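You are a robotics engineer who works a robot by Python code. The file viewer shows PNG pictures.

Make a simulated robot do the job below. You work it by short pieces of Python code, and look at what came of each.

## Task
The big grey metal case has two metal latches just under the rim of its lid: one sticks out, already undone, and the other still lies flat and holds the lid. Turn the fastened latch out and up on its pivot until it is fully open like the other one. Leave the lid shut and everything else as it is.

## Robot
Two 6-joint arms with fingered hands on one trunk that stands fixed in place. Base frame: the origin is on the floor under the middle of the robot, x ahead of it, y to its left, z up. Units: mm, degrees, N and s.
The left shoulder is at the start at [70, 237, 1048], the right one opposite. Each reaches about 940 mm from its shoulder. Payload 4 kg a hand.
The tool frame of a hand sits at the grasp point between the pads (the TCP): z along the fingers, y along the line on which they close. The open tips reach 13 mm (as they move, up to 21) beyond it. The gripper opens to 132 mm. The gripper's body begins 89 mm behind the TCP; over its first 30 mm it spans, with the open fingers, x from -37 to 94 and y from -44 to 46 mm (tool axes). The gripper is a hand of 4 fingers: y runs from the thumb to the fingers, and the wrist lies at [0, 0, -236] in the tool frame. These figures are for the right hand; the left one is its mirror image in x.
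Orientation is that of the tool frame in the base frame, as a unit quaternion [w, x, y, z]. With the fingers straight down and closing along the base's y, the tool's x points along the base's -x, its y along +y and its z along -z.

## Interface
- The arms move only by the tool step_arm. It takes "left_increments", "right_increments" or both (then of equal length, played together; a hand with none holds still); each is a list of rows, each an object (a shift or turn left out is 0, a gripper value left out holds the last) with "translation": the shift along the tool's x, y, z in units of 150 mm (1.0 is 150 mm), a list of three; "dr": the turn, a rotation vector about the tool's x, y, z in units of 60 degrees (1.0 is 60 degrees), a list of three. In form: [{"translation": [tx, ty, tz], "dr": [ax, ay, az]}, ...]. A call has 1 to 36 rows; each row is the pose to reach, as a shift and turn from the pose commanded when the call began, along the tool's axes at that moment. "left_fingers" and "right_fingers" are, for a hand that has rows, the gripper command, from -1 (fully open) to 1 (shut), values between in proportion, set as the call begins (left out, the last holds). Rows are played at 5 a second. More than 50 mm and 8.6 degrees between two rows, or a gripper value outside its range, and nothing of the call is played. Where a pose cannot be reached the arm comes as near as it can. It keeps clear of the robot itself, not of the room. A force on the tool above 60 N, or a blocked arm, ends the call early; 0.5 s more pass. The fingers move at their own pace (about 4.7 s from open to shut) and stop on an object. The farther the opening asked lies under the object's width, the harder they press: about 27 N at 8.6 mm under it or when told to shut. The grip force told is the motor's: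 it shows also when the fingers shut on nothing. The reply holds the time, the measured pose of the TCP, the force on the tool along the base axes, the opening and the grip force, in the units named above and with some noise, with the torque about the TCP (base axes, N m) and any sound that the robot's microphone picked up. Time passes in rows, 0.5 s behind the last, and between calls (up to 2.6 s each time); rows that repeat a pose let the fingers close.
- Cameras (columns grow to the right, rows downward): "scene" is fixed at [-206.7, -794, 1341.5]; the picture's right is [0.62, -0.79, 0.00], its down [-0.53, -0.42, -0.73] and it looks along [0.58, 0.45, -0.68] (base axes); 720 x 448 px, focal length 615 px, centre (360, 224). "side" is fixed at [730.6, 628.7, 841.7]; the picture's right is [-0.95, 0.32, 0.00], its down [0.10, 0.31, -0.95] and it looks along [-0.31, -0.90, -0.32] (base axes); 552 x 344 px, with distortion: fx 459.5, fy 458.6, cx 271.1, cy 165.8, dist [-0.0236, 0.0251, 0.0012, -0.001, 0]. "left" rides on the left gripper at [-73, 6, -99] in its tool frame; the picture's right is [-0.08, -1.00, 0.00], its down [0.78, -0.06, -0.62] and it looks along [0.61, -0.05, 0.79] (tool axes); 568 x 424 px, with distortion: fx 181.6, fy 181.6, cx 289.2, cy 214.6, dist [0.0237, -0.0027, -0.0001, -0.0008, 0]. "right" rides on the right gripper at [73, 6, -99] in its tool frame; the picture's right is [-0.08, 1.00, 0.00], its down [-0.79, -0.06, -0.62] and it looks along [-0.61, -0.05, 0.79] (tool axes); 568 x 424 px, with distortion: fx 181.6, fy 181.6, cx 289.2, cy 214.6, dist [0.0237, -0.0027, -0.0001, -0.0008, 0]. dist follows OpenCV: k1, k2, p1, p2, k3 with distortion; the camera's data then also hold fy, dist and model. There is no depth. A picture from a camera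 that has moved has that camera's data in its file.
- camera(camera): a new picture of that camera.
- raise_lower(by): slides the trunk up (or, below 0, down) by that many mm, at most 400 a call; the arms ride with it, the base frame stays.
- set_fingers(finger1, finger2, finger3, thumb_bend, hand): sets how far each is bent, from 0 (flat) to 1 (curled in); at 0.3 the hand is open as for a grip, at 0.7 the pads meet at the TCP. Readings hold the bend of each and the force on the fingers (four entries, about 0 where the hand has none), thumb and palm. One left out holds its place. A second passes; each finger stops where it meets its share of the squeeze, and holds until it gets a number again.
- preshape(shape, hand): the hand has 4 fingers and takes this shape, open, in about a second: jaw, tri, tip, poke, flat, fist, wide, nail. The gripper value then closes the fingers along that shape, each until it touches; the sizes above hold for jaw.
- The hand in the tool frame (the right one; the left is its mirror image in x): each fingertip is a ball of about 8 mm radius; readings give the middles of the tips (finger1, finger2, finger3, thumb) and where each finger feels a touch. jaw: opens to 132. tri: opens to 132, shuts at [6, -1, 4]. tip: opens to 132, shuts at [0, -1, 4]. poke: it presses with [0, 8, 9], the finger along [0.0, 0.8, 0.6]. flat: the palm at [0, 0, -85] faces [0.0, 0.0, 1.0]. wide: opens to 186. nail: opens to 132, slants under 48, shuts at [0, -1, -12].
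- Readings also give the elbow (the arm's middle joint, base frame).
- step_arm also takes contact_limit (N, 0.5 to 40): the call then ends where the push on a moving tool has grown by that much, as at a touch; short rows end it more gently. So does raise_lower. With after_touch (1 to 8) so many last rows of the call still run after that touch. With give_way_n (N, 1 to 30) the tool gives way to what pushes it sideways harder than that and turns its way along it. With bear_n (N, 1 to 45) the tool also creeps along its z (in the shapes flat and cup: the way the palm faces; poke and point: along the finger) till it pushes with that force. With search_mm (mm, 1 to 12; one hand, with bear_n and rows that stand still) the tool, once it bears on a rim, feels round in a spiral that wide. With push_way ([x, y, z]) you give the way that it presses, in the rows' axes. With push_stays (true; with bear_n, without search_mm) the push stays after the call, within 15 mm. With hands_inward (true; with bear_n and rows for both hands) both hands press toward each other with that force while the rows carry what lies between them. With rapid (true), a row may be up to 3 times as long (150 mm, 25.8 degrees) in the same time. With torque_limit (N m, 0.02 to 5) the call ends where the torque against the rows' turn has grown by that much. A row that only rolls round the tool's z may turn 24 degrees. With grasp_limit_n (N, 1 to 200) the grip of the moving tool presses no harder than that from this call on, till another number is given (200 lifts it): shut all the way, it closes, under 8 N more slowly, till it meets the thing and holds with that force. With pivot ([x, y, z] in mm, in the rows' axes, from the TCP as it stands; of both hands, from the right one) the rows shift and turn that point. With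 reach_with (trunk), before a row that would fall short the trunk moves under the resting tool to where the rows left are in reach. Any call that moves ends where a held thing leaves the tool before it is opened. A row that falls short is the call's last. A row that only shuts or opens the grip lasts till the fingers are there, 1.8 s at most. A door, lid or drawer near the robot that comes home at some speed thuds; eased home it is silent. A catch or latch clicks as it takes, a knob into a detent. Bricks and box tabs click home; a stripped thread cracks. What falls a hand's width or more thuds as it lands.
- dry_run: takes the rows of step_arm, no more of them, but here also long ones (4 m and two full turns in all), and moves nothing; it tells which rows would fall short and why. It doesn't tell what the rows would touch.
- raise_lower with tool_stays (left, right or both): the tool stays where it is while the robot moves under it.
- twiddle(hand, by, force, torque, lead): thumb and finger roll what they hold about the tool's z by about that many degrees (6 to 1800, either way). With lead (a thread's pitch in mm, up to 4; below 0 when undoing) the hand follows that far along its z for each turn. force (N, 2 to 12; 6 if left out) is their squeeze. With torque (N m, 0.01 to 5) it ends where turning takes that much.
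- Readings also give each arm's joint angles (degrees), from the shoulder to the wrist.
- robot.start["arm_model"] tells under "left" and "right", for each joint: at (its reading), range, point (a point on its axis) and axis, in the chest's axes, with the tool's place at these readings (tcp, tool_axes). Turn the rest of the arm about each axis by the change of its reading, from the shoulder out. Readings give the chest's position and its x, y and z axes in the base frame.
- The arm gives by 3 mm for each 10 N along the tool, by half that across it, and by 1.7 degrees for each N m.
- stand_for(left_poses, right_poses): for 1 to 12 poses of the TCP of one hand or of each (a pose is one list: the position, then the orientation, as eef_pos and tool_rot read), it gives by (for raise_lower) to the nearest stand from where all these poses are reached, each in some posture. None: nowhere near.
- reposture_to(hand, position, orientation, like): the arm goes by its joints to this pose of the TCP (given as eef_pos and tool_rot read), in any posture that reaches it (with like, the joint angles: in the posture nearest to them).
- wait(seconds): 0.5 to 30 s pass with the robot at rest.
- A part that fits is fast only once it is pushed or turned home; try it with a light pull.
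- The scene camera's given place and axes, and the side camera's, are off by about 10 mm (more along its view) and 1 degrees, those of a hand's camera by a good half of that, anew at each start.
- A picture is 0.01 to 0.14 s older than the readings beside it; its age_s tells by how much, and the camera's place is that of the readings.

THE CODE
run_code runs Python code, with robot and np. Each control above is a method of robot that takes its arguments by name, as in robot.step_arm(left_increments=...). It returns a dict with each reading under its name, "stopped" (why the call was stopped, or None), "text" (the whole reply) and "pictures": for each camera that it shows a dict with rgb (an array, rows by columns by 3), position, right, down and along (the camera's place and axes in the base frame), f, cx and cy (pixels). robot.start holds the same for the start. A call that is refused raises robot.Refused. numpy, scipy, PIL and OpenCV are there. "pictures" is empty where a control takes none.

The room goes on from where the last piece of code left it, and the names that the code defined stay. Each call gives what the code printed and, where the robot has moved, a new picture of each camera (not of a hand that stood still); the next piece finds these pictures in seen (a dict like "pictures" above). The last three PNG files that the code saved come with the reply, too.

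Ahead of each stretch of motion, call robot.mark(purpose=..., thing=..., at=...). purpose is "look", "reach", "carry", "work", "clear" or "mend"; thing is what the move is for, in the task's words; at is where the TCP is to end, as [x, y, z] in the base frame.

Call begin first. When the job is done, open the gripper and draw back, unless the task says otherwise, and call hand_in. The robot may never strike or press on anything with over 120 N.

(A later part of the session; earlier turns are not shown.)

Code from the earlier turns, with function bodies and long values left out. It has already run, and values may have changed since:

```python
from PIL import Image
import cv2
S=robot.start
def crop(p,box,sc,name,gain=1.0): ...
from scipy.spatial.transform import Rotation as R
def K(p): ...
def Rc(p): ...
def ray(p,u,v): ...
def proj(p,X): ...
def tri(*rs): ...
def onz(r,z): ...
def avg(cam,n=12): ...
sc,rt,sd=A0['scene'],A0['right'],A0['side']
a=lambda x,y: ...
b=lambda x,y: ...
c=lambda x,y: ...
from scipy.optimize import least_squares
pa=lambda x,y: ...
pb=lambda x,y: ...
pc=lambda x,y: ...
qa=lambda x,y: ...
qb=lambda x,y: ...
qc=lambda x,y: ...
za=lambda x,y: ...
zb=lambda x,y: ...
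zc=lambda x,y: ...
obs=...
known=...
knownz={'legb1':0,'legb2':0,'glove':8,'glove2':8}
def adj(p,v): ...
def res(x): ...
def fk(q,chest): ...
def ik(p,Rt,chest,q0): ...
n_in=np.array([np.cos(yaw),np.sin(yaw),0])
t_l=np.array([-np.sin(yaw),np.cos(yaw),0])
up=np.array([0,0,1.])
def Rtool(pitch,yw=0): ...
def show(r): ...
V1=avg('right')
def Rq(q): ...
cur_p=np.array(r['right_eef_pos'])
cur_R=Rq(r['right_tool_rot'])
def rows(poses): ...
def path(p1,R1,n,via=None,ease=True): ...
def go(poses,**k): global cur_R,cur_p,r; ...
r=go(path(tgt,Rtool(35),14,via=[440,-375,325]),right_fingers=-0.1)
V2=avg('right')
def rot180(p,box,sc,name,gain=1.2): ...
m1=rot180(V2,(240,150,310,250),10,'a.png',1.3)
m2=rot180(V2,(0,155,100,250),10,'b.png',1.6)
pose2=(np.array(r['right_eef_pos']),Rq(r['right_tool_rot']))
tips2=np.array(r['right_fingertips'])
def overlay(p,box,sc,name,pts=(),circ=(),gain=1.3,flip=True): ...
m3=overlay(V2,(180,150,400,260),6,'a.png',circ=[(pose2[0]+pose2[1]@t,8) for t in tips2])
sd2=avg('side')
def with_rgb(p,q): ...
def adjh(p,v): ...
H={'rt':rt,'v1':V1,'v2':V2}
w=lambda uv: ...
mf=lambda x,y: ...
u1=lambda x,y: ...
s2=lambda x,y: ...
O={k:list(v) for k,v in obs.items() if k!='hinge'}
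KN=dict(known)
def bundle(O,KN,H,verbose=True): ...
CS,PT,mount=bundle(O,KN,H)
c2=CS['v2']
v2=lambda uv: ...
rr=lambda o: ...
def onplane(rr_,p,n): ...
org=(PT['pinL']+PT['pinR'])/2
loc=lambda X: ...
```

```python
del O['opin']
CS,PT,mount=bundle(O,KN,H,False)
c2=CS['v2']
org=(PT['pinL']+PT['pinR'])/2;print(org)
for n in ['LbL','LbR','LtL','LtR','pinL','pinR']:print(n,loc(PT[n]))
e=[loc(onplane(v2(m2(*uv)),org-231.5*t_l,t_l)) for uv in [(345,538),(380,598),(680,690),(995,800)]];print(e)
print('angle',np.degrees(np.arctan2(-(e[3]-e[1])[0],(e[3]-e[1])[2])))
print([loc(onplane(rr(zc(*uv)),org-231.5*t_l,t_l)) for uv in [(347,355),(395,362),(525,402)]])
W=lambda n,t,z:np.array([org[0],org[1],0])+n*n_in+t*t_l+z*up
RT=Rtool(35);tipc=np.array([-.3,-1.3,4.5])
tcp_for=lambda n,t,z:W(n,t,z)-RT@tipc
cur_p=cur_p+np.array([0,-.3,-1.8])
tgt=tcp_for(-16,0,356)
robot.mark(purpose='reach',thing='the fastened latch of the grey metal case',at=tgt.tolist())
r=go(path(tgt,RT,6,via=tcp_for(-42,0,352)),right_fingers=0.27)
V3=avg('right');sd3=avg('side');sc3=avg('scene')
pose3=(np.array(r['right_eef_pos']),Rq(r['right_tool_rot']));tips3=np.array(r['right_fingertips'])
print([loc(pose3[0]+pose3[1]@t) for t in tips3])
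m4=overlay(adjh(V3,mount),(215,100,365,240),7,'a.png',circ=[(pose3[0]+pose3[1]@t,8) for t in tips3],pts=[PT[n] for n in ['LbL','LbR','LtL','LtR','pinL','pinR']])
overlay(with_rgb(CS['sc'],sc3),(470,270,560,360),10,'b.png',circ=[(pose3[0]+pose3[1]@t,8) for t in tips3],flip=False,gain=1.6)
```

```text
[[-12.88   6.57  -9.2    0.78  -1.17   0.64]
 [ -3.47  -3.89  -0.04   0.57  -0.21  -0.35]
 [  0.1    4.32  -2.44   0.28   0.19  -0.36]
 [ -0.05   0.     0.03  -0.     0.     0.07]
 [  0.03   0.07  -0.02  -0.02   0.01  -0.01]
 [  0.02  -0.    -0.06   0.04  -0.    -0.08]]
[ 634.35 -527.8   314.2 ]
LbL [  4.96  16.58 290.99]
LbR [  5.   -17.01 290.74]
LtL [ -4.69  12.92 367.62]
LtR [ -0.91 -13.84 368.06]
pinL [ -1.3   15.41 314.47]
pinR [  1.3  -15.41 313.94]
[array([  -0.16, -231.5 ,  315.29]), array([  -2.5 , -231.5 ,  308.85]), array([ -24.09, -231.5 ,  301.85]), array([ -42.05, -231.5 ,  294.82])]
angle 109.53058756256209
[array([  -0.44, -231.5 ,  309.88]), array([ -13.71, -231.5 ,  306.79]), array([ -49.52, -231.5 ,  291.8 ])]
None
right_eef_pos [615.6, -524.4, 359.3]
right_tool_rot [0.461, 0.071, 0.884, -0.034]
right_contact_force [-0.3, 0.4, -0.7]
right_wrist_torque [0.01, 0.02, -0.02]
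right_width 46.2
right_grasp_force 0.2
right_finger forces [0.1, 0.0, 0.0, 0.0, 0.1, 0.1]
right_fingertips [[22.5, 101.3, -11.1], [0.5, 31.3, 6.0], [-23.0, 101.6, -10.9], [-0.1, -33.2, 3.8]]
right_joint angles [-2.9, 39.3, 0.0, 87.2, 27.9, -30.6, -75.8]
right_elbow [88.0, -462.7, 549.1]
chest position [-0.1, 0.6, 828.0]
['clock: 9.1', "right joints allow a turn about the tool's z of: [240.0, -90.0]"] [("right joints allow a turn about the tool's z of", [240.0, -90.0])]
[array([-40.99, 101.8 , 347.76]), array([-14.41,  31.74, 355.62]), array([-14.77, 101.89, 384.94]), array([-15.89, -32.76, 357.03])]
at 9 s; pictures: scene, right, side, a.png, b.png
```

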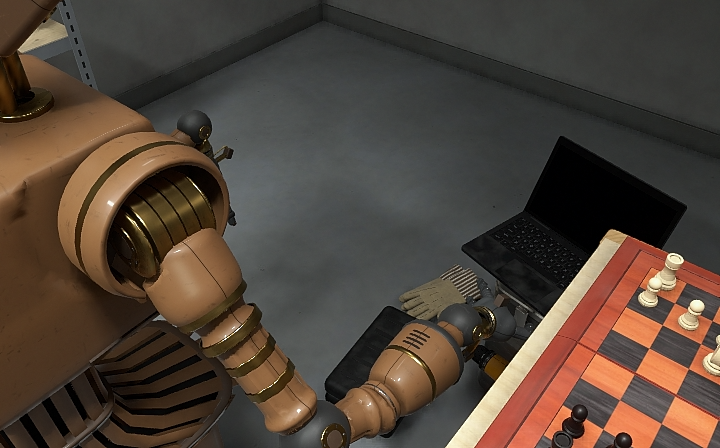

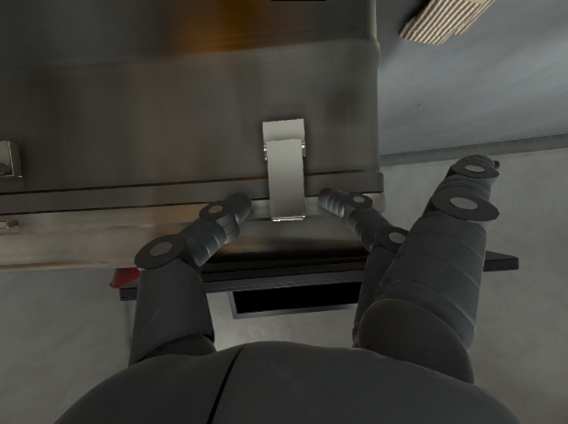

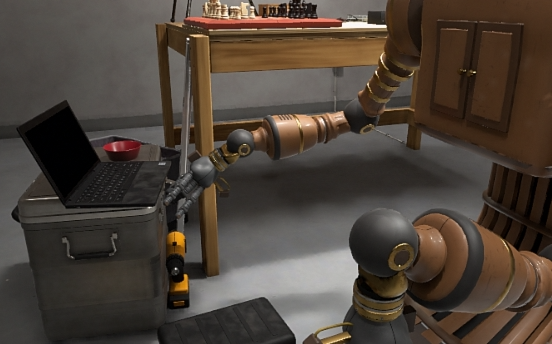

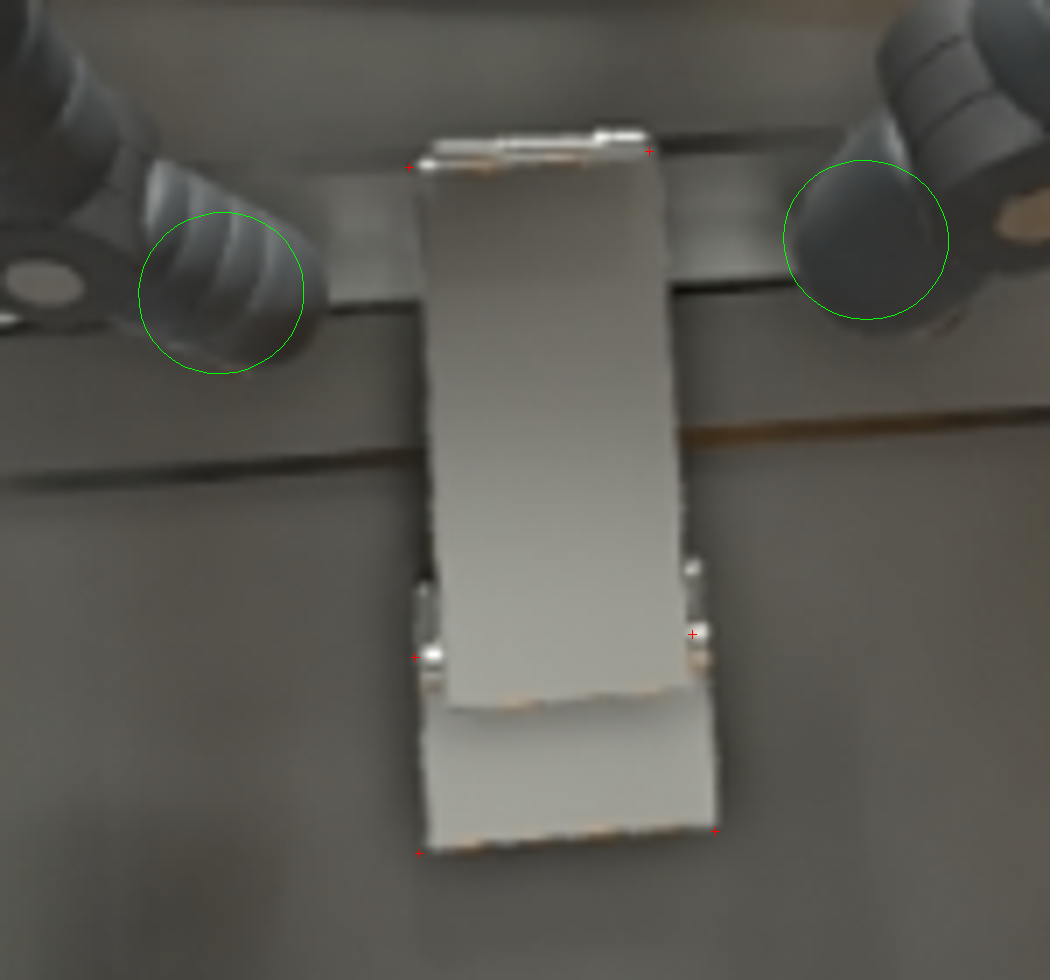

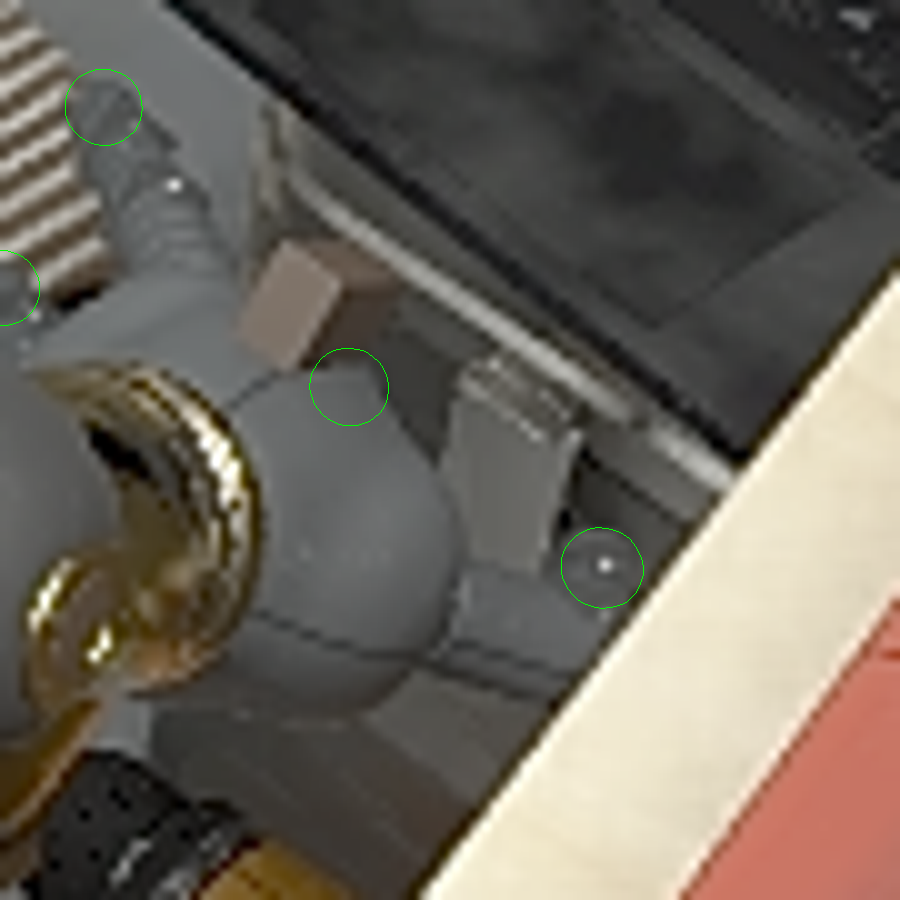

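```python
H['v3']=V3
w3=lambda uv:('v3',)+tuple(uv)
O['LbL']+=[w3(m4(429,851))];O['LbR']+=[w3(m4(718,824))]
O['pinL']=[w(m1(233,692)),w3(m4(431,654)),zb(435,305)];O['pinR']=[w(m1(508,669)),w3(m4(697,633)),zb(318,305)]
O['LtL']+=[w3(m4(420,166))];O['LtR']+=[w3(m4(661,150))]
O['pbL']=[w(m1(255,740)),w3(m4(447,708))];O['pbR']=[w(m1(498,722)),w3(m4(688,689))]
s3=lambda x,y:('sc',470+x/10-.5,270+y/10-.5)
O['t3t']=[w3(m4(872,245)),s3(605,575)];KN['t3t']=pose3[0]+pose3[1]@tips3[3]
O['t3f']=[w3(m4(245,288))];KN['t3f']=pose3[0]+pose3[1]@tips3[1]
CS,PT,mount=bundle(O,KN,H,False)
for n in ['LbL','LbR','LtL','LtR','pinL','pinR','pbL','pbR','lap']:print(n,loc(PT[n]))
m5=overlay(CS['v3'],(100,200,540,330),3,'a.png',pts=[PT['lap']],gain=1.8)
print(loc(onz(rr(zc(398,124)),PT['lap'][2])))
for uv in [(300,258),(300,271),(300,280),(515,256),(515,269)]:
    print(uv,[loc(onplane(ray(CS['v3'],*uv),org+d*n_in,n_in)) for d in (-12,0,15)])
```

```text
[[-11.72   7.55  -9.25   0.77  -1.16   0.65]
 [ -3.41  -3.79   0.11   0.57  -0.22  -0.35]
 [  1.     4.38  -3.06   0.26   0.18  -0.36]
 [ -0.06   0.03   0.02  -0.01  -0.     0.06]
 [  0.02   0.02   0.01  -0.     0.01  -0.  ]
 [ -0.21   0.08   0.1    0.02  -0.02  -0.06]
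 [  0.28  -0.06  -0.2    0.01   0.02  -0.02]]
LbL [  5.04  16.92 291.01]
LbR [  5.36 -16.39 291.04]
LtL [ -4.61  13.25 367.89]
LtR [ -0.94 -13.69 368.35]
pinL [  3.18  15.24 313.  ]
pinR [  3.37 -15.23 313.27]
pbL [  1.19  13.59 307.76]
pbR [  0.97 -13.31 307.95]
lap [  4.2  175.12 415.8 ]
[ -25.15 -120.97  415.8 ]
(300, 258) [array([-12.  ,   7.82, 398.11]), array([  0.  ,   7.82, 401.61]), array([ 15.  ,   7.82, 405.99])]
(300, 271) [array([-12.  ,   7.27, 407.73]), array([ -0.  ,   7.22, 412.11]), array([ 15.  ,   7.15, 417.58])]
(300, 280) [array([-12.  ,   6.88, 414.41]), array([  0. ,   6.8, 419.4]), array([ 15.  ,   6.69, 425.64])]
(515, 256) [array([-12.  , 153.41, 402.9 ]), array([  0.  , 166.7 , 406.84]), array([ 15.  , 183.3 , 411.76])]
(515, 269) [array([-12.  , 153.32, 411.85]), array([  0.  , 166.59, 416.6 ]), array([ 15.  , 183.18, 422.54])]
at 9 s; pictures: a.png
```

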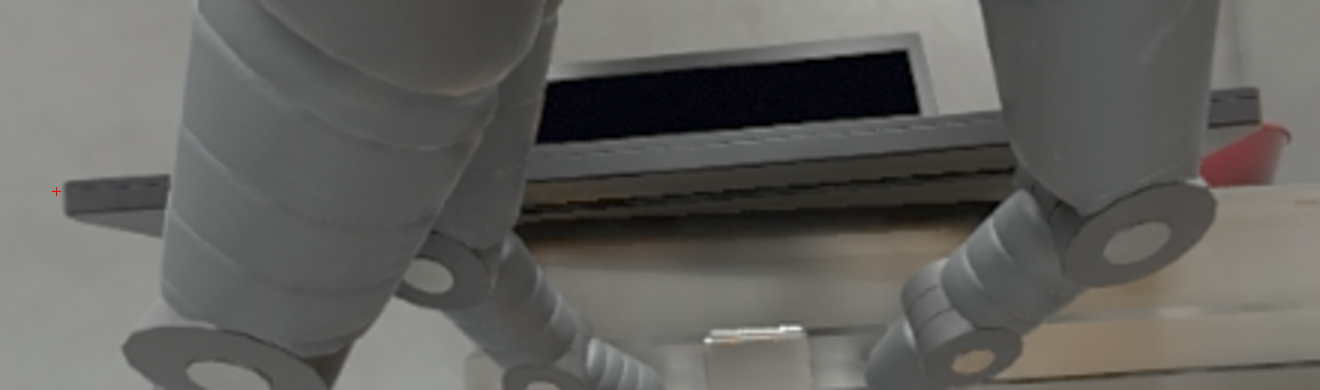

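```python
RT=Rtool(31)
tgt=tcp_for(-0.5,0.2,355.7)
robot.mark(purpose='reach',thing='the fastened latch of the grey metal case',at=tgt.tolist())
r=go(path(tgt,RT,4),right_fingers=0.40,contact_limit=4)
def tipsloc(r):
    p,Rm=np.array(r['right_eef_pos']),Rq(r['right_tool_rot']);T=np.array([loc(p+Rm@t) for t in np.array(r['right_fingertips'])]);print('tips',T[1],T[3]);return (T[1]+T[3])/2
tipsloc(r)
if not r['stopped']:
    r=go([(cur_p,cur_R)]*3,right_fingers=1,grasp_limit_n=14)
    tipsloc(r)
V4=avg('right')
m6=overlay(adjh(V4,mount),(215,100,365,240),7,'a.png')
```

```text
None
right_eef_pos [630.1, -525.5, 357.6]
right_tool_rot [0.493, 0.067, 0.867, -0.039]
right_contact_force [-0.1, 0.6, -0.2]
right_wrist_torque [-0.01, -0.02, 0.01]
right_width 40.2
right_grasp_force 0.0
right_finger forces [0.0, 0.0, 0.0, 0.1, 0.0, 0.0]
right_fingertips [[22.6, 101.3, -9.9], [-0.8, 28.0, 4.3], [-22.8, 100.7, -10.5], [-0.1, -29.0, 2.6]]
right_joint angles [-1.3, 37.2, 0.0, 83.9, 26.7, -25.1, -77.6]
right_elbow [97.8, -452.8, 541.3]
chest position [-0.2, 0.6, 828.0]
['clock: 10.3', "right joints allow a turn about the tool's z of: [250.0, -90.0]"] [("right joints allow a turn about the tool's z of", [250.0, -90.0])]
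tips [ -0.51  29.61 356.05] [ -2.22 -27.39 356.4 ]
None
right_eef_pos [626.4, -524.4, 357.2]
right_tool_rot [0.49, 0.068, 0.868, -0.038]
right_contact_force [-10.4, 7.7, 0.8]
right_wrist_torque [-0.02, 0.02, 0.04]
right_width 20.2
right_grasp_force 14.5
right_finger forces [0.1, 14.5, 0.0, 0.0, 11.0, 0.1]
right_fingertips [[23.6, 88.2, -1.0], [-0.7, 15.4, 3.5], [-22.9, 87.8, -1.1], [0.7, -13.6, 1.0]]
right_joint angles [-2.0, 37.4, 0.0, 84.5, 26.4, -25.2, -76.9]
right_elbow [91.8, -453.2, 541.9]
chest position [-0.6, 0.9, 828.0]
['clock: 12.4', "right joints allow a turn about the tool's z of: [250.0, -90.0]"] [('left_mean force', [0.01, -0.05, -0.07]), ('right_mean force', [-3.36, 2.85, 0.03]), ('right_touch', [None, [-2.1, 12.3, 9.9], None, [-2.6, -14.6, 9.5]]), ("right joints allow a turn about the tool's z of", [250.0, -90.0])]
tips [ -5.04  17.52 356.  ] [ -7.87 -11.48 356.07]
at 12 s; pictures: scene, right, side, a.png
```

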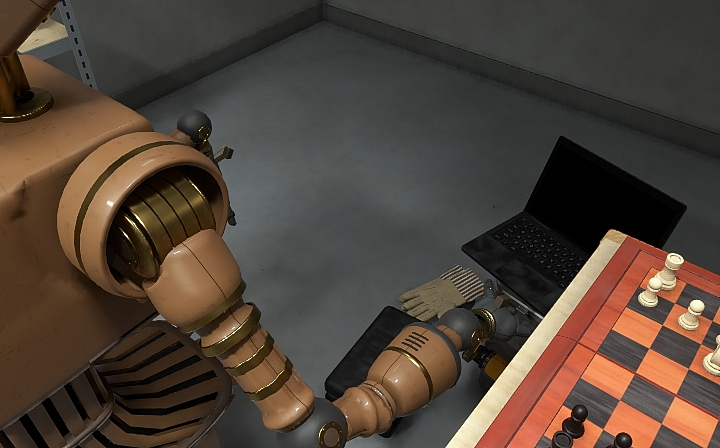

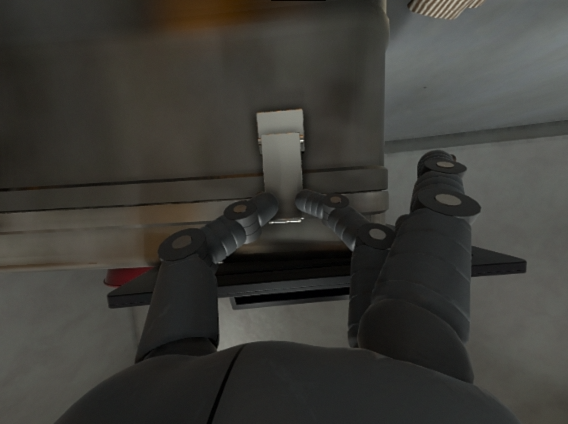

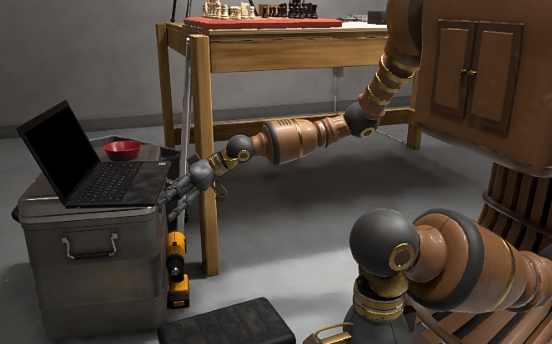

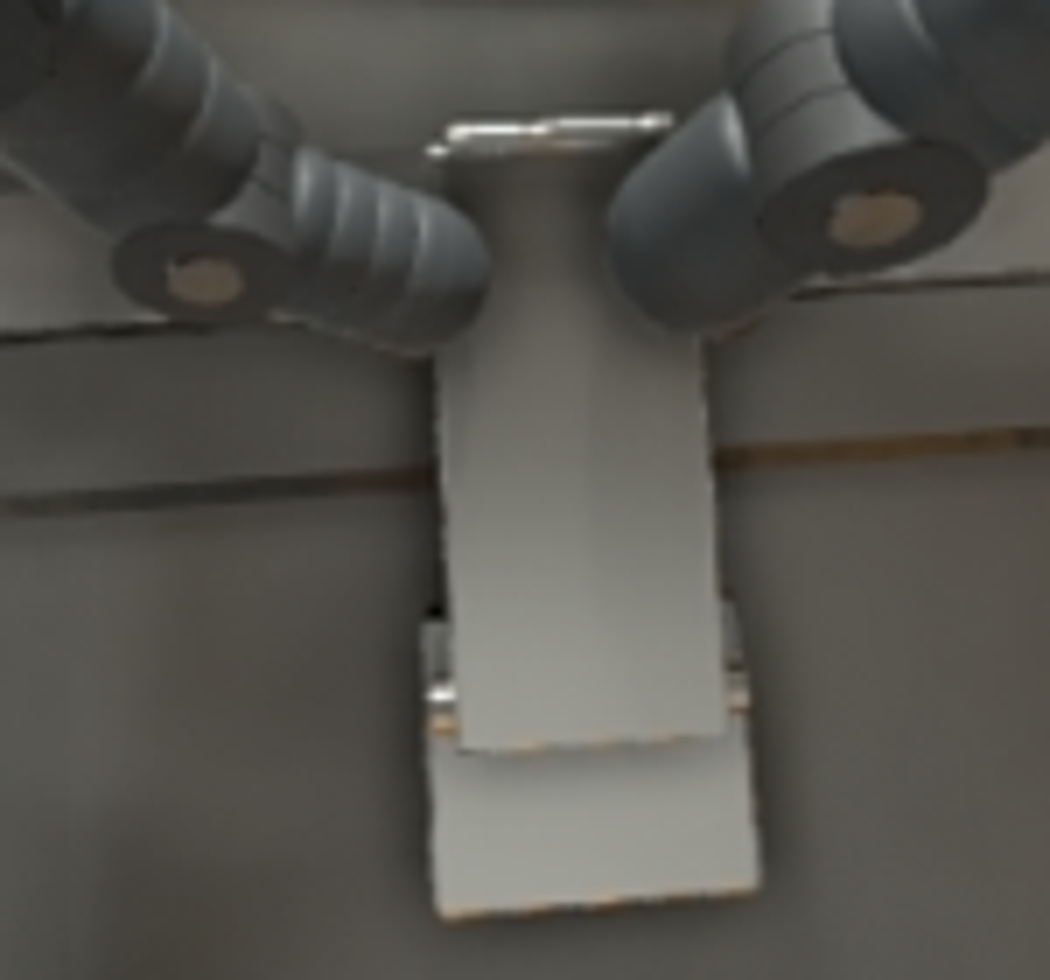

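```python
RT=Rtool(29,1.5)
robot.mark(purpose='mend',thing='the fastened latch of the grey metal case',at=tcp_for(6,-0.8,356).tolist())
r=go(path(tcp_for(-0.5,-0.8,356),RT,3),right_fingers=0.42);tipsloc(r)
r=go(path(tcp_for(10.5,-0.8,356),RT,10,ease=False),contact_limit=2.5);tipsloc(r)
V5=avg('right');sc5=avg('scene')
m6=overlay(adjh(V5,mount),(215,100,365,240),7,'a.png')
crop(sc5,(470,270,560,360),10,'b.png',1.7)
```

```text
None
right_eef_pos [630.7, -528.3, 358.6]
right_tool_rot [0.507, 0.057, 0.86, -0.035]
right_contact_force [-1.8, 1.0, -0.8]
right_wrist_torque [-0.01, 0.02, -0.04]
right_width 39.8
right_grasp_force 0.2
right_finger forces [0.0, 0.1, 0.1, 0.0, 2.0, 0.0]
right_fingertips [[23.2, 99.1, -10.9], [0.1, 29.6, 4.9], [-23.2, 102.2, -11.9], [-0.4, -27.8, 4.7]]
right_joint angles [-1.9, 37.4, 0.0, 82.8, 29.8, -21.6, -81.0]
right_elbow [89.7, -452.7, 541.9]
chest position [-0.2, 0.7, 828.0]
['clock: 14.7', "right joints allow a turn about the tool's z of: [250.0, -90.0]"] [('right_touch', [None, None, None, [-6.1, -32.1, 14.1]]), ("right joints allow a turn about the tool's z of", [250.0, -90.0])]
tips [  0.02  28.62 356.07] [  1.43 -28.76 356.74]
stopped in row 3 (right hand): the force on the tool changed by as much as was asked; the commanded pose now lies on the row's line, as far along as the tool got
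right_eef_pos [630.8, -528.8, 358.4]
right_tool_rot [0.507, 0.057, 0.859, -0.036]
right_contact_force [-0.3, -0.7, -0.2]
right_wrist_torque [0.01, -0.01, -0.05]
right_width 38.8
right_grasp_force 0.2
right_finger forces [0.0, 0.1, 0.0, 0.0, 0.8, 0.0]
right_fingertips [[23.2, 99.1, -10.9], [-0.4, 27.8, 5.5], [-23.2, 102.2, -11.9], [-0.4, -29.3, 2.5]]
right_joint angles [-1.8, 37.4, 0.0, 82.7, 29.7, -21.5, -81.1]
right_elbow [93.1, -454.8, 540.7]
chest position [-0.2, 0.6, 828.0]
['clock: 15.8', "right joints allow a turn about the tool's z of: [250.0, -90.0]", "stopped in row 3 (right hand): the force on the tool changed by as much as was asked; the commanded pose now lies on the row's line, as far along as the tool got"] [('right_touch', [None, None, None, [-6.0, -31.5, 13.7]]), ("right joints allow a turn about the tool's z of", [250.0, -90.0]), ('stopped in row 3 (right hand)', "the force on the tool changed by as much as was asked; the commanded pose now lies on the row's line, as far along as the tool got")]
tips [  1.04  26.35 355.98] [ -0.32 -30.79 357.66]
at 16 s; pictures: scene, right, side, a.png, b.png
```

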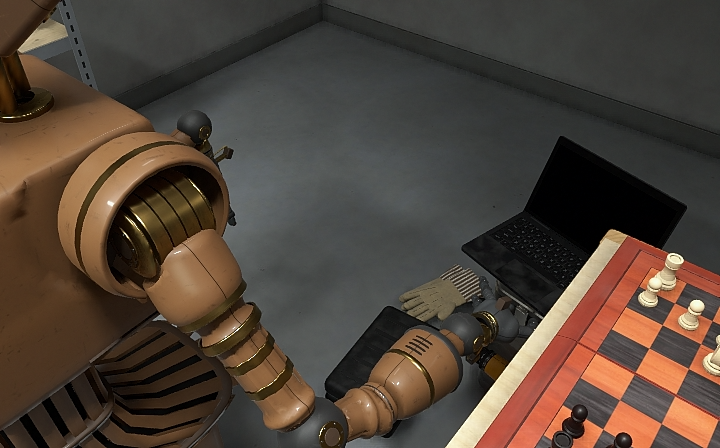

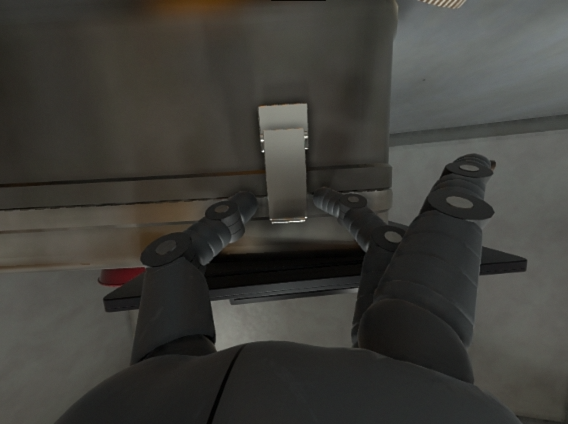

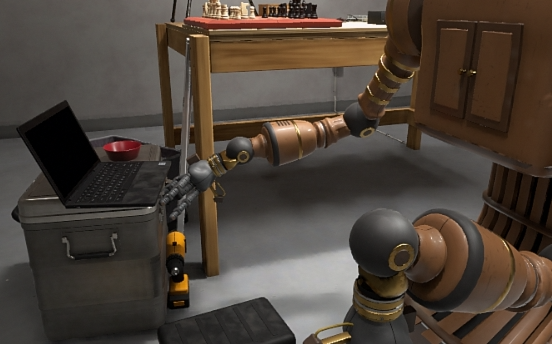

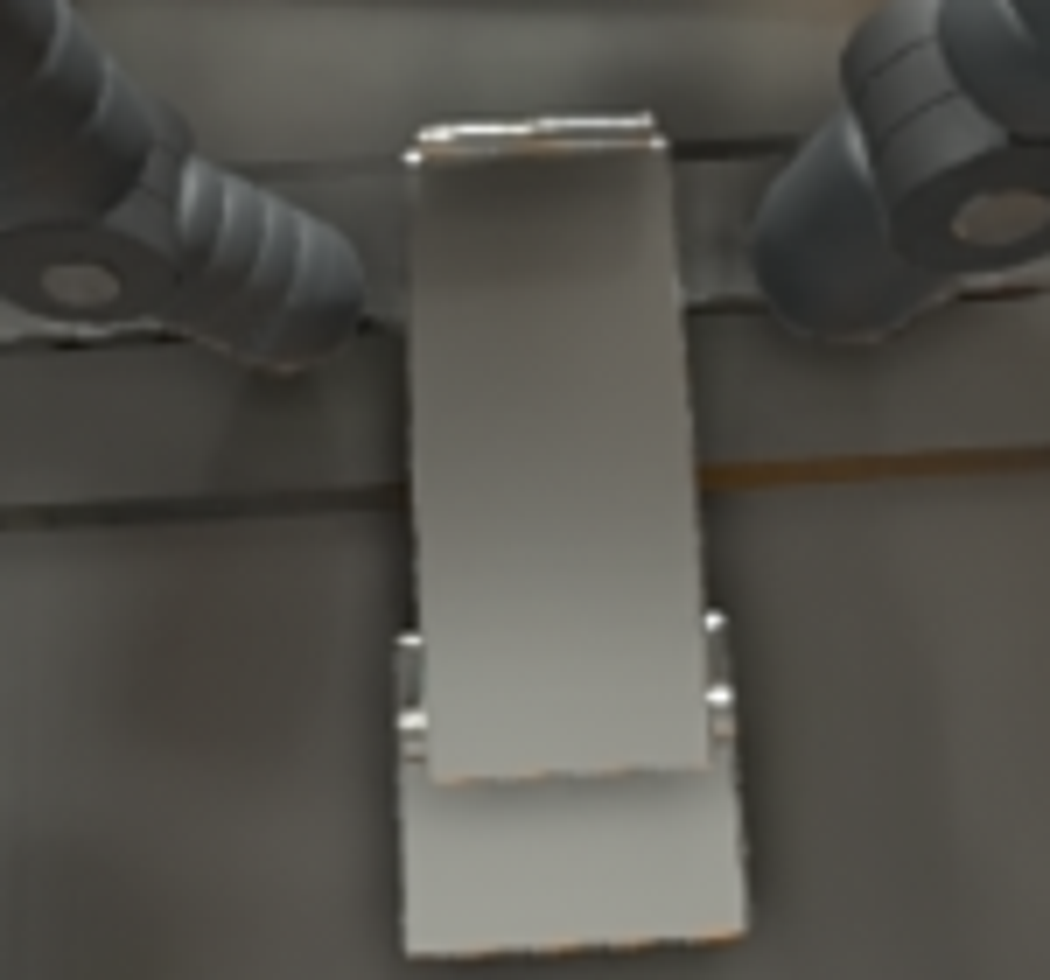

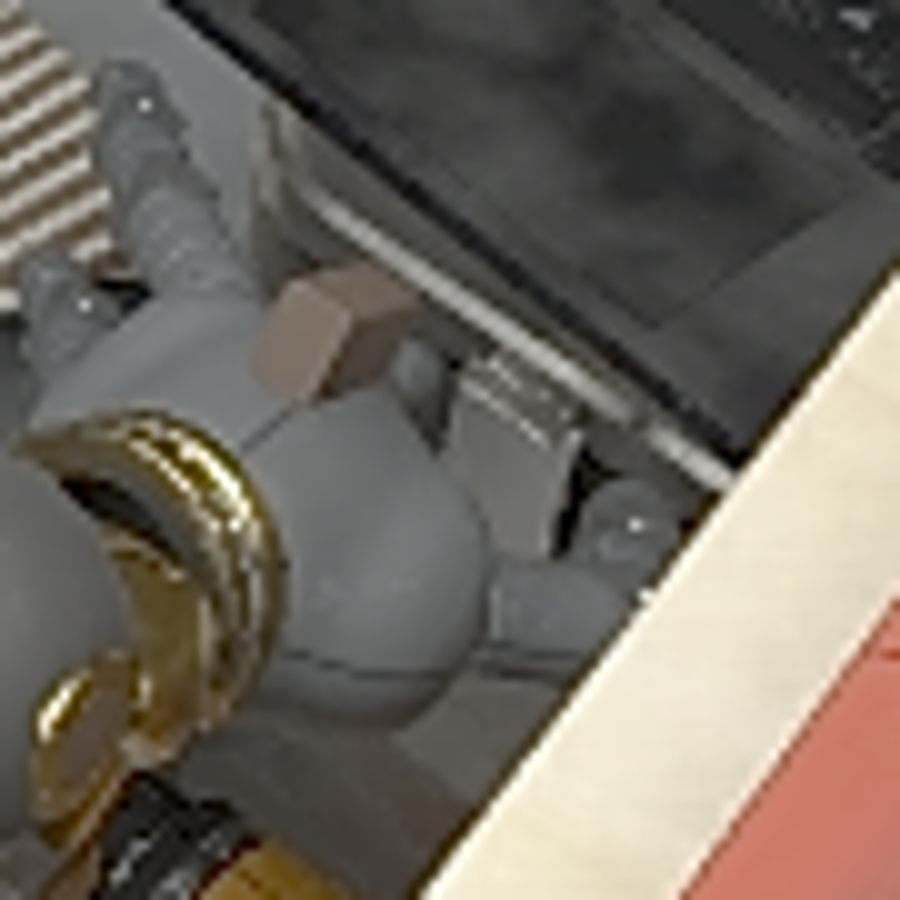

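```python
tgt=cur_p+2.3*n_in+1.3*t_l+0.5*up
robot.mark(purpose='reach',thing='the fastened latch of the grey metal case',at=tgt.tolist())
r=go([(tgt,cur_R)]*5,right_fingers=1,grasp_limit_n=7.5);tipsloc(r)
def touchloc(r):
    p,Rm=np.array(r['right_eef_pos']),Rq(r['right_tool_rot'])
    print('tcp',loc(p),'touch',[None if t is None else loc(p+Rm@t) for t in r.get('right_touch',[])]); F=np.array(r['right_contact_force']);print('F ntz',F@n_in,F@t_l,F[2])
touchloc(r)
V6=avg('right')
m6=overlay(adjh(V6,mount),(215,100,365,240),7,'a.png')
```

```text
None
right_eef_pos [630.5, -528.6, 358.2]
right_tool_rot [0.505, 0.06, 0.86, -0.037]
right_contact_force [-8.8, -1.5, 0.6]
right_wrist_torque [-0.02, -0.01, -0.26]
right_width 23.5
right_grasp_force 4.7
right_finger forces [0.1, 0.5, 0.0, 0.0, 9.1, 0.0]
right_fingertips [[23.2, 100.0, -9.2], [0.1, 23.3, 5.8], [-23.2, 102.2, -11.9], [-0.2, -21.0, 4.6]]
right_joint angles [-1.8, 37.3, 0.0, 82.9, 28.6, -22.0, -80.0]
right_elbow [90.9, -456.6, 542.3]
chest position [-0.6, 0.6, 828.0]
['clock: 17.2', "right joints allow a turn about the tool's z of: [250.0, -90.0]"] [('left_mean force', [-0.05, -0.29, -0.03]), ('right_mean force', [-7.85, -0.98, 0.54]), ('right_touch', [None, [-0.3, 16.0, 6.3], None, [-5.0, -22.6, 14.2]]), ("right joints allow a turn about the tool's z of", [250.0, -90.0])]
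tips [  0.97  21.98 355.22] [  0.77 -22.33 356.2 ]
tcp [ -3.68  -1.39 358.2 ] touch [None, array([  1.71,  14.69, 355.35]), None, array([ 11.52, -23.76, 355.72])]
F ntz -8.457005699676866 -2.8581558032467385 0.6
at 17 s; pictures: scene, right, side, a.png
```

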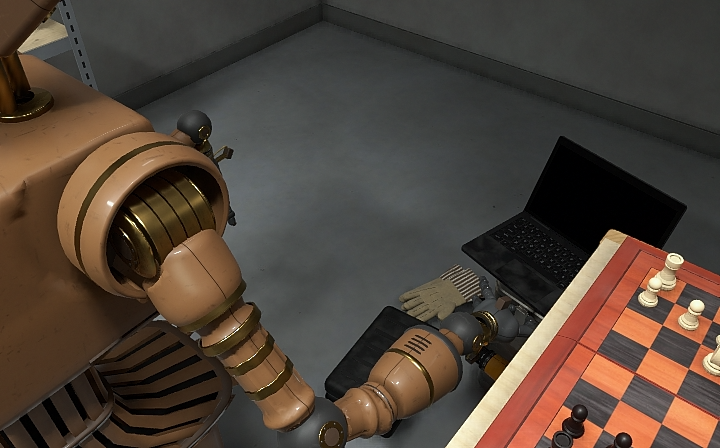

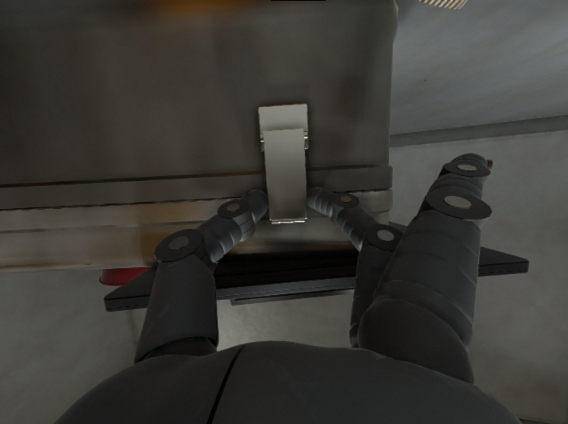

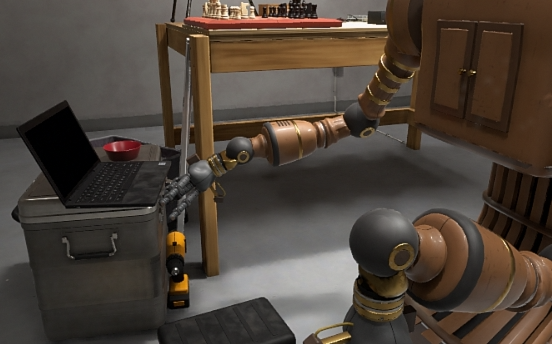

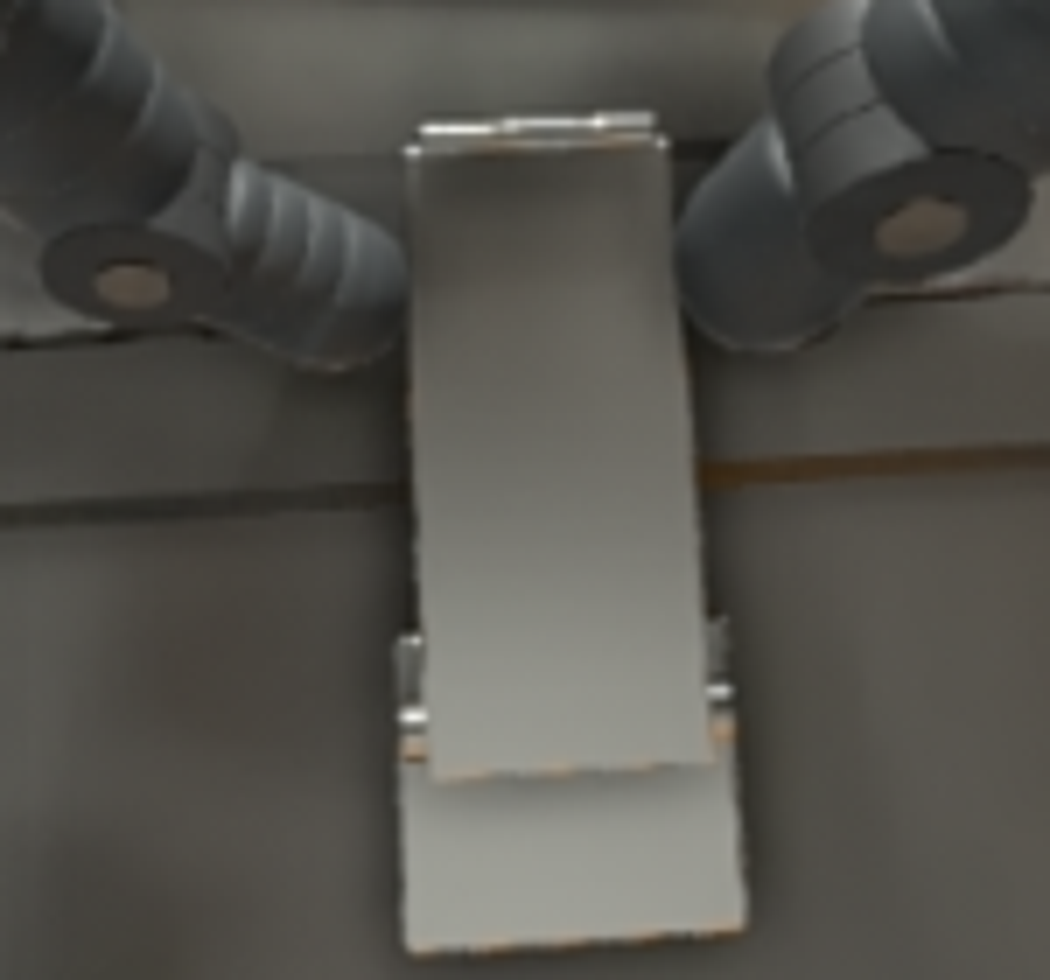

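```python
piv=np.array([3.,313.]);g0=np.array([1.,355.8])
base_p=cur_p-2.3*n_in;base_R=cur_R.copy()
def arc(th,g0=g0,piv=piv):
    a,b=g0-piv;t=np.radians(th);d=piv+[a*np.cos(t)-b*np.sin(t),a*np.sin(t)+b*np.cos(t)]-g0
    return base_p+d[0]*n_in+d[1]*up
robot.mark(purpose='work',thing='the fastened latch of the grey metal case',at=arc(24).tolist())
r=go([(cur_p,cur_R)]+[(arc(t),base_R) for t in (-2,0,2,4.5,7.5,11,15,19.5,24)],right_fingers=1,grasp_limit_n=14);tipsloc(r);touchloc(r)
V7=avg('right');sc7=avg('scene',6)
m6=overlay(adjh(V7,mount),(215,100,365,240),7,'a.png')
crop(sc7,(470,270,560,360),10,'b.png',1.7)
```

```text
stopped in row 10 (right hand): the held thing left the tool; the commanded pose is now the measured one
right_eef_pos [613.3, -523.6, 355.3]
right_tool_rot [0.507, 0.057, 0.859, -0.035]
right_contact_force [0.0, 0.9, -0.3]
right_wrist_torque [-0.01, 0.02, 0.03]
right_width 8.8
right_grasp_force 0.0
right_finger forces [0.0, 0.0, 0.0, 0.0, 0.1, 0.0]
right_fingertips [[23.1, 87.7, -0.5], [0.6, 5.8, 2.1], [-23.1, 87.7, -1.2], [-0.3, -10.3, 1.5]]
right_joint angles [-5.3, 38.6, 0.0, 85.8, 26.3, -20.8, -76.0]
right_elbow [71.7, -458.6, 545.9]
chest position [-0.3, 0.6, 828.0]
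['clock: 19.5', "right joints allow a turn about the tool's z of: [250.0, -90.0]", 'stopped in row 10 (right hand): the held thing left the tool; the commanded pose is now the measured one'] [("right joints allow a turn about the tool's z of", [250.0, -90.0]), ('stopped in row 10 (right hand)', 'the held thing left the tool; the commanded pose is now the measured one')]
tips [-20.03   6.69 353.75] [-19.75  -9.41 354.86]
tcp [-21.45   0.86 355.3 ] touch []
F ntz -0.1407910185362078 0.888919506535624 -0.3
at 20 s; pictures: scene, right, side, a.png, b.png
```

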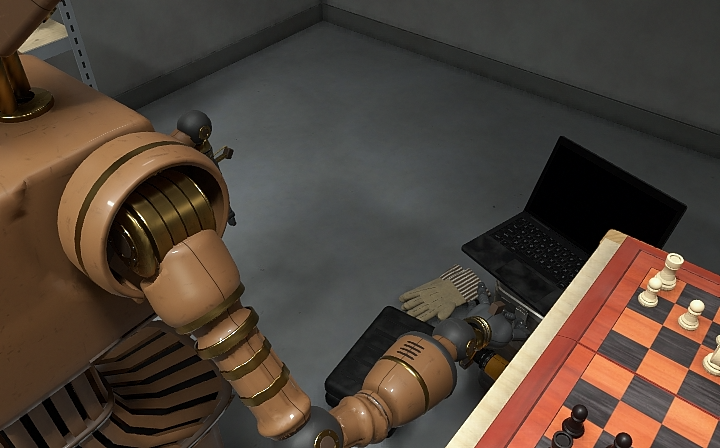

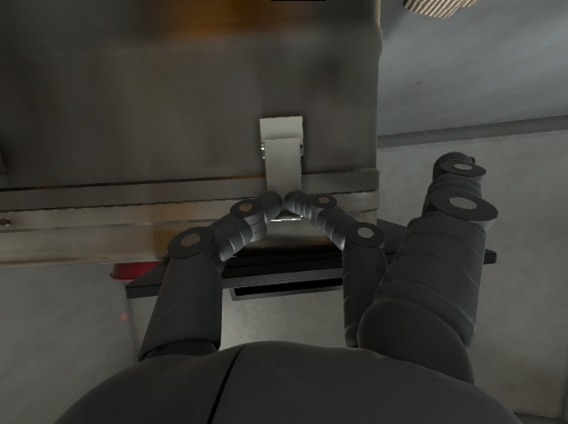

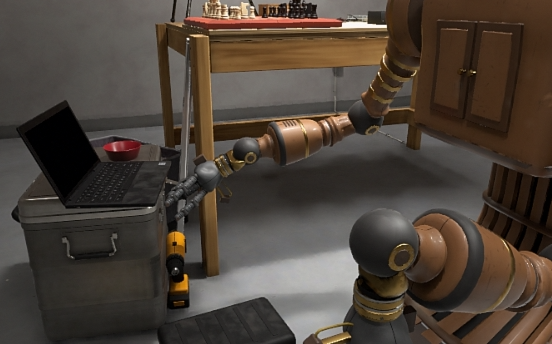

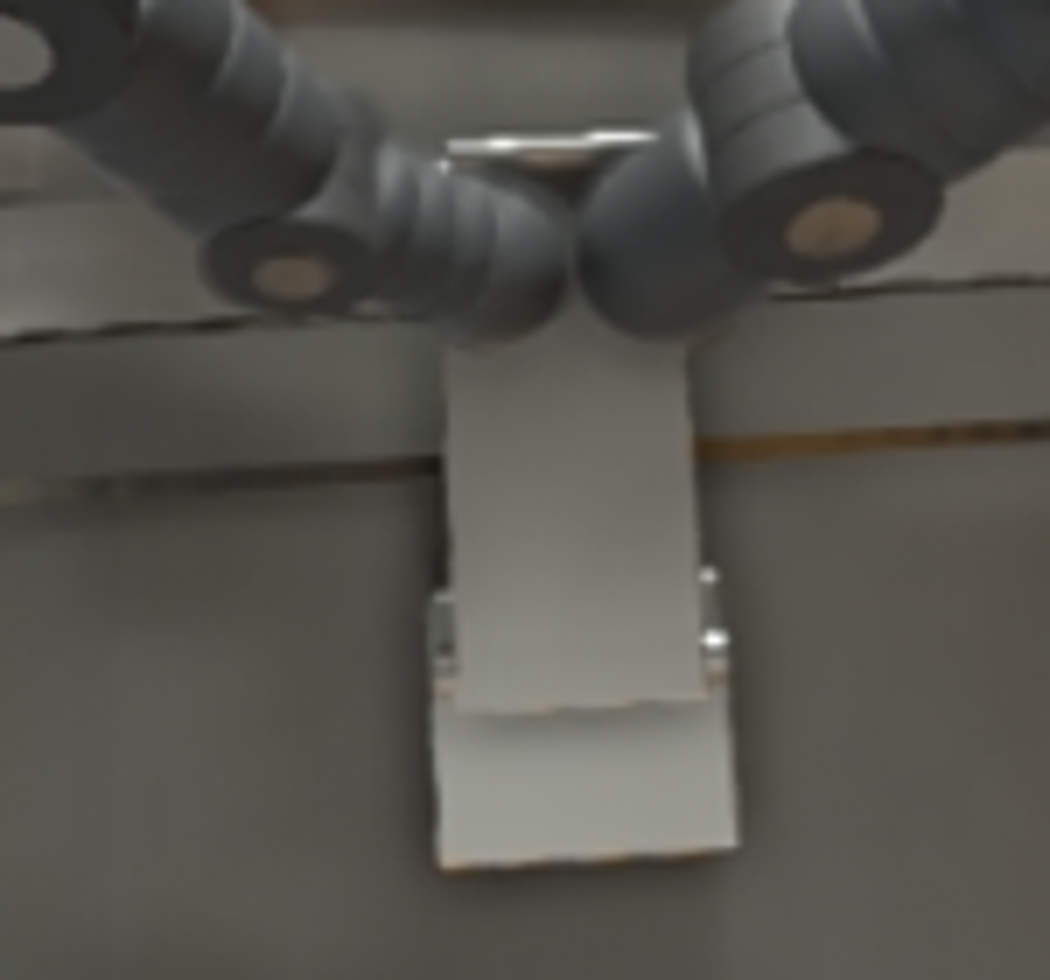

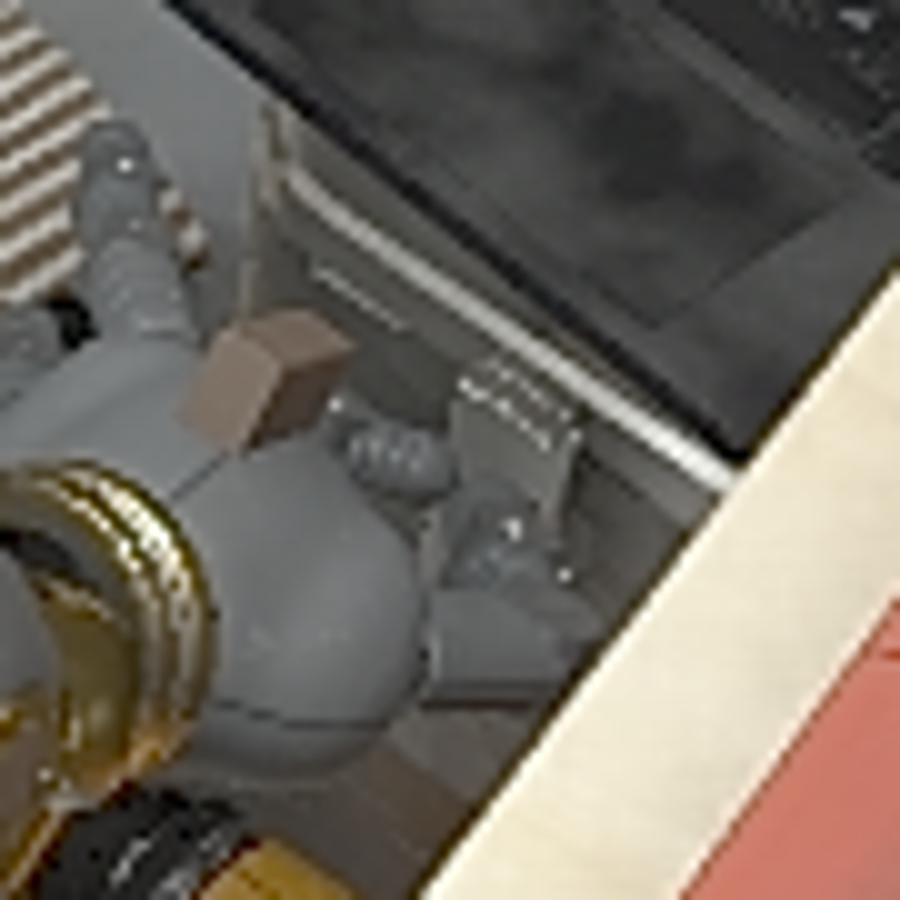

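```python
RT=Rtool(26,0.3)
tgt=W(-7,0.8,360)
robot.mark(purpose='mend',thing='the fastened latch of the grey metal case',at=tgt.tolist())
r=robot.preshape(shape='nail',hand='right');show(r)
r=go(path(tgt,RT,14),right_fingers=0.44,grasp_limit_n=200);tipsloc(r);touchloc(r)
V8=avg('right')
m6=overlay(adjh(V8,mount),(215,100,365,240),7,'a.png',pts=[PT[n] for n in ['LbL','LbR','LtL','LtR','pinL','pinR']])
```

```text
None
right_eef_pos [613.4, -523.8, 355.1]
right_tool_rot [0.507, 0.057, 0.859, -0.035]
right_contact_force [-0.1, 0.1, 0.1]
right_wrist_torque [0.0, -0.03, 0.0]
right_width 122.1
right_grasp_force 0.0
right_finger forces [0.0, 0.0, 0.0, 0.0, 0.1, 0.0]
right_fingertips [[24.3, 103.3, -12.3], [-0.3, 70.8, 5.8], [-23.3, 101.4, -11.8], [-0.1, -68.9, 6.1]]
right_joint angles [-5.3, 38.6, 0.0, 85.8, 26.4, -20.8, -76.0]
right_elbow [71.7, -458.6, 545.9]
chest position [-0.2, 0.6, 828.0]
['clock: 20.5'] []
None
right_eef_pos [627.9, -524.6, 360.3]
right_tool_rot [0.526, 0.064, 0.847, -0.04]
right_contact_force [-0.2, 0.0, -0.5]
right_wrist_torque [-0.02, -0.02, 0.0]
right_width 37.6
right_grasp_force 0.0
right_finger forces [0.1, 0.0, 0.1, 0.0, 0.1, 0.0]
right_fingertips [[23.3, 102.8, -12.9], [0.0, 26.0, -10.8], [-22.8, 103.1, -12.9], [-0.3, -28.9, -11.7]]
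right_joint angles [-3.1, 36.7, 0.0, 83.5, 23.8, -18.5, -75.3]
right_elbow [87.1, -452.0, 540.1]
chest position [-0.1, 0.7, 828.0]
['clock: 23.7', "right joints allow a turn about the tool's z of: [240.0, -90.0]"] [("right joints allow a turn about the tool's z of", [240.0, -90.0])]
tips [-16.71  28.1  365.08] [-17.05 -26.81 365.77]
tcp [ -6.87   2.15 360.3 ] touch []
F ntz -0.19753766811902757 -0.03128689300804618 -0.5
at 24 s; pictures: scene, right, side, a.png
```

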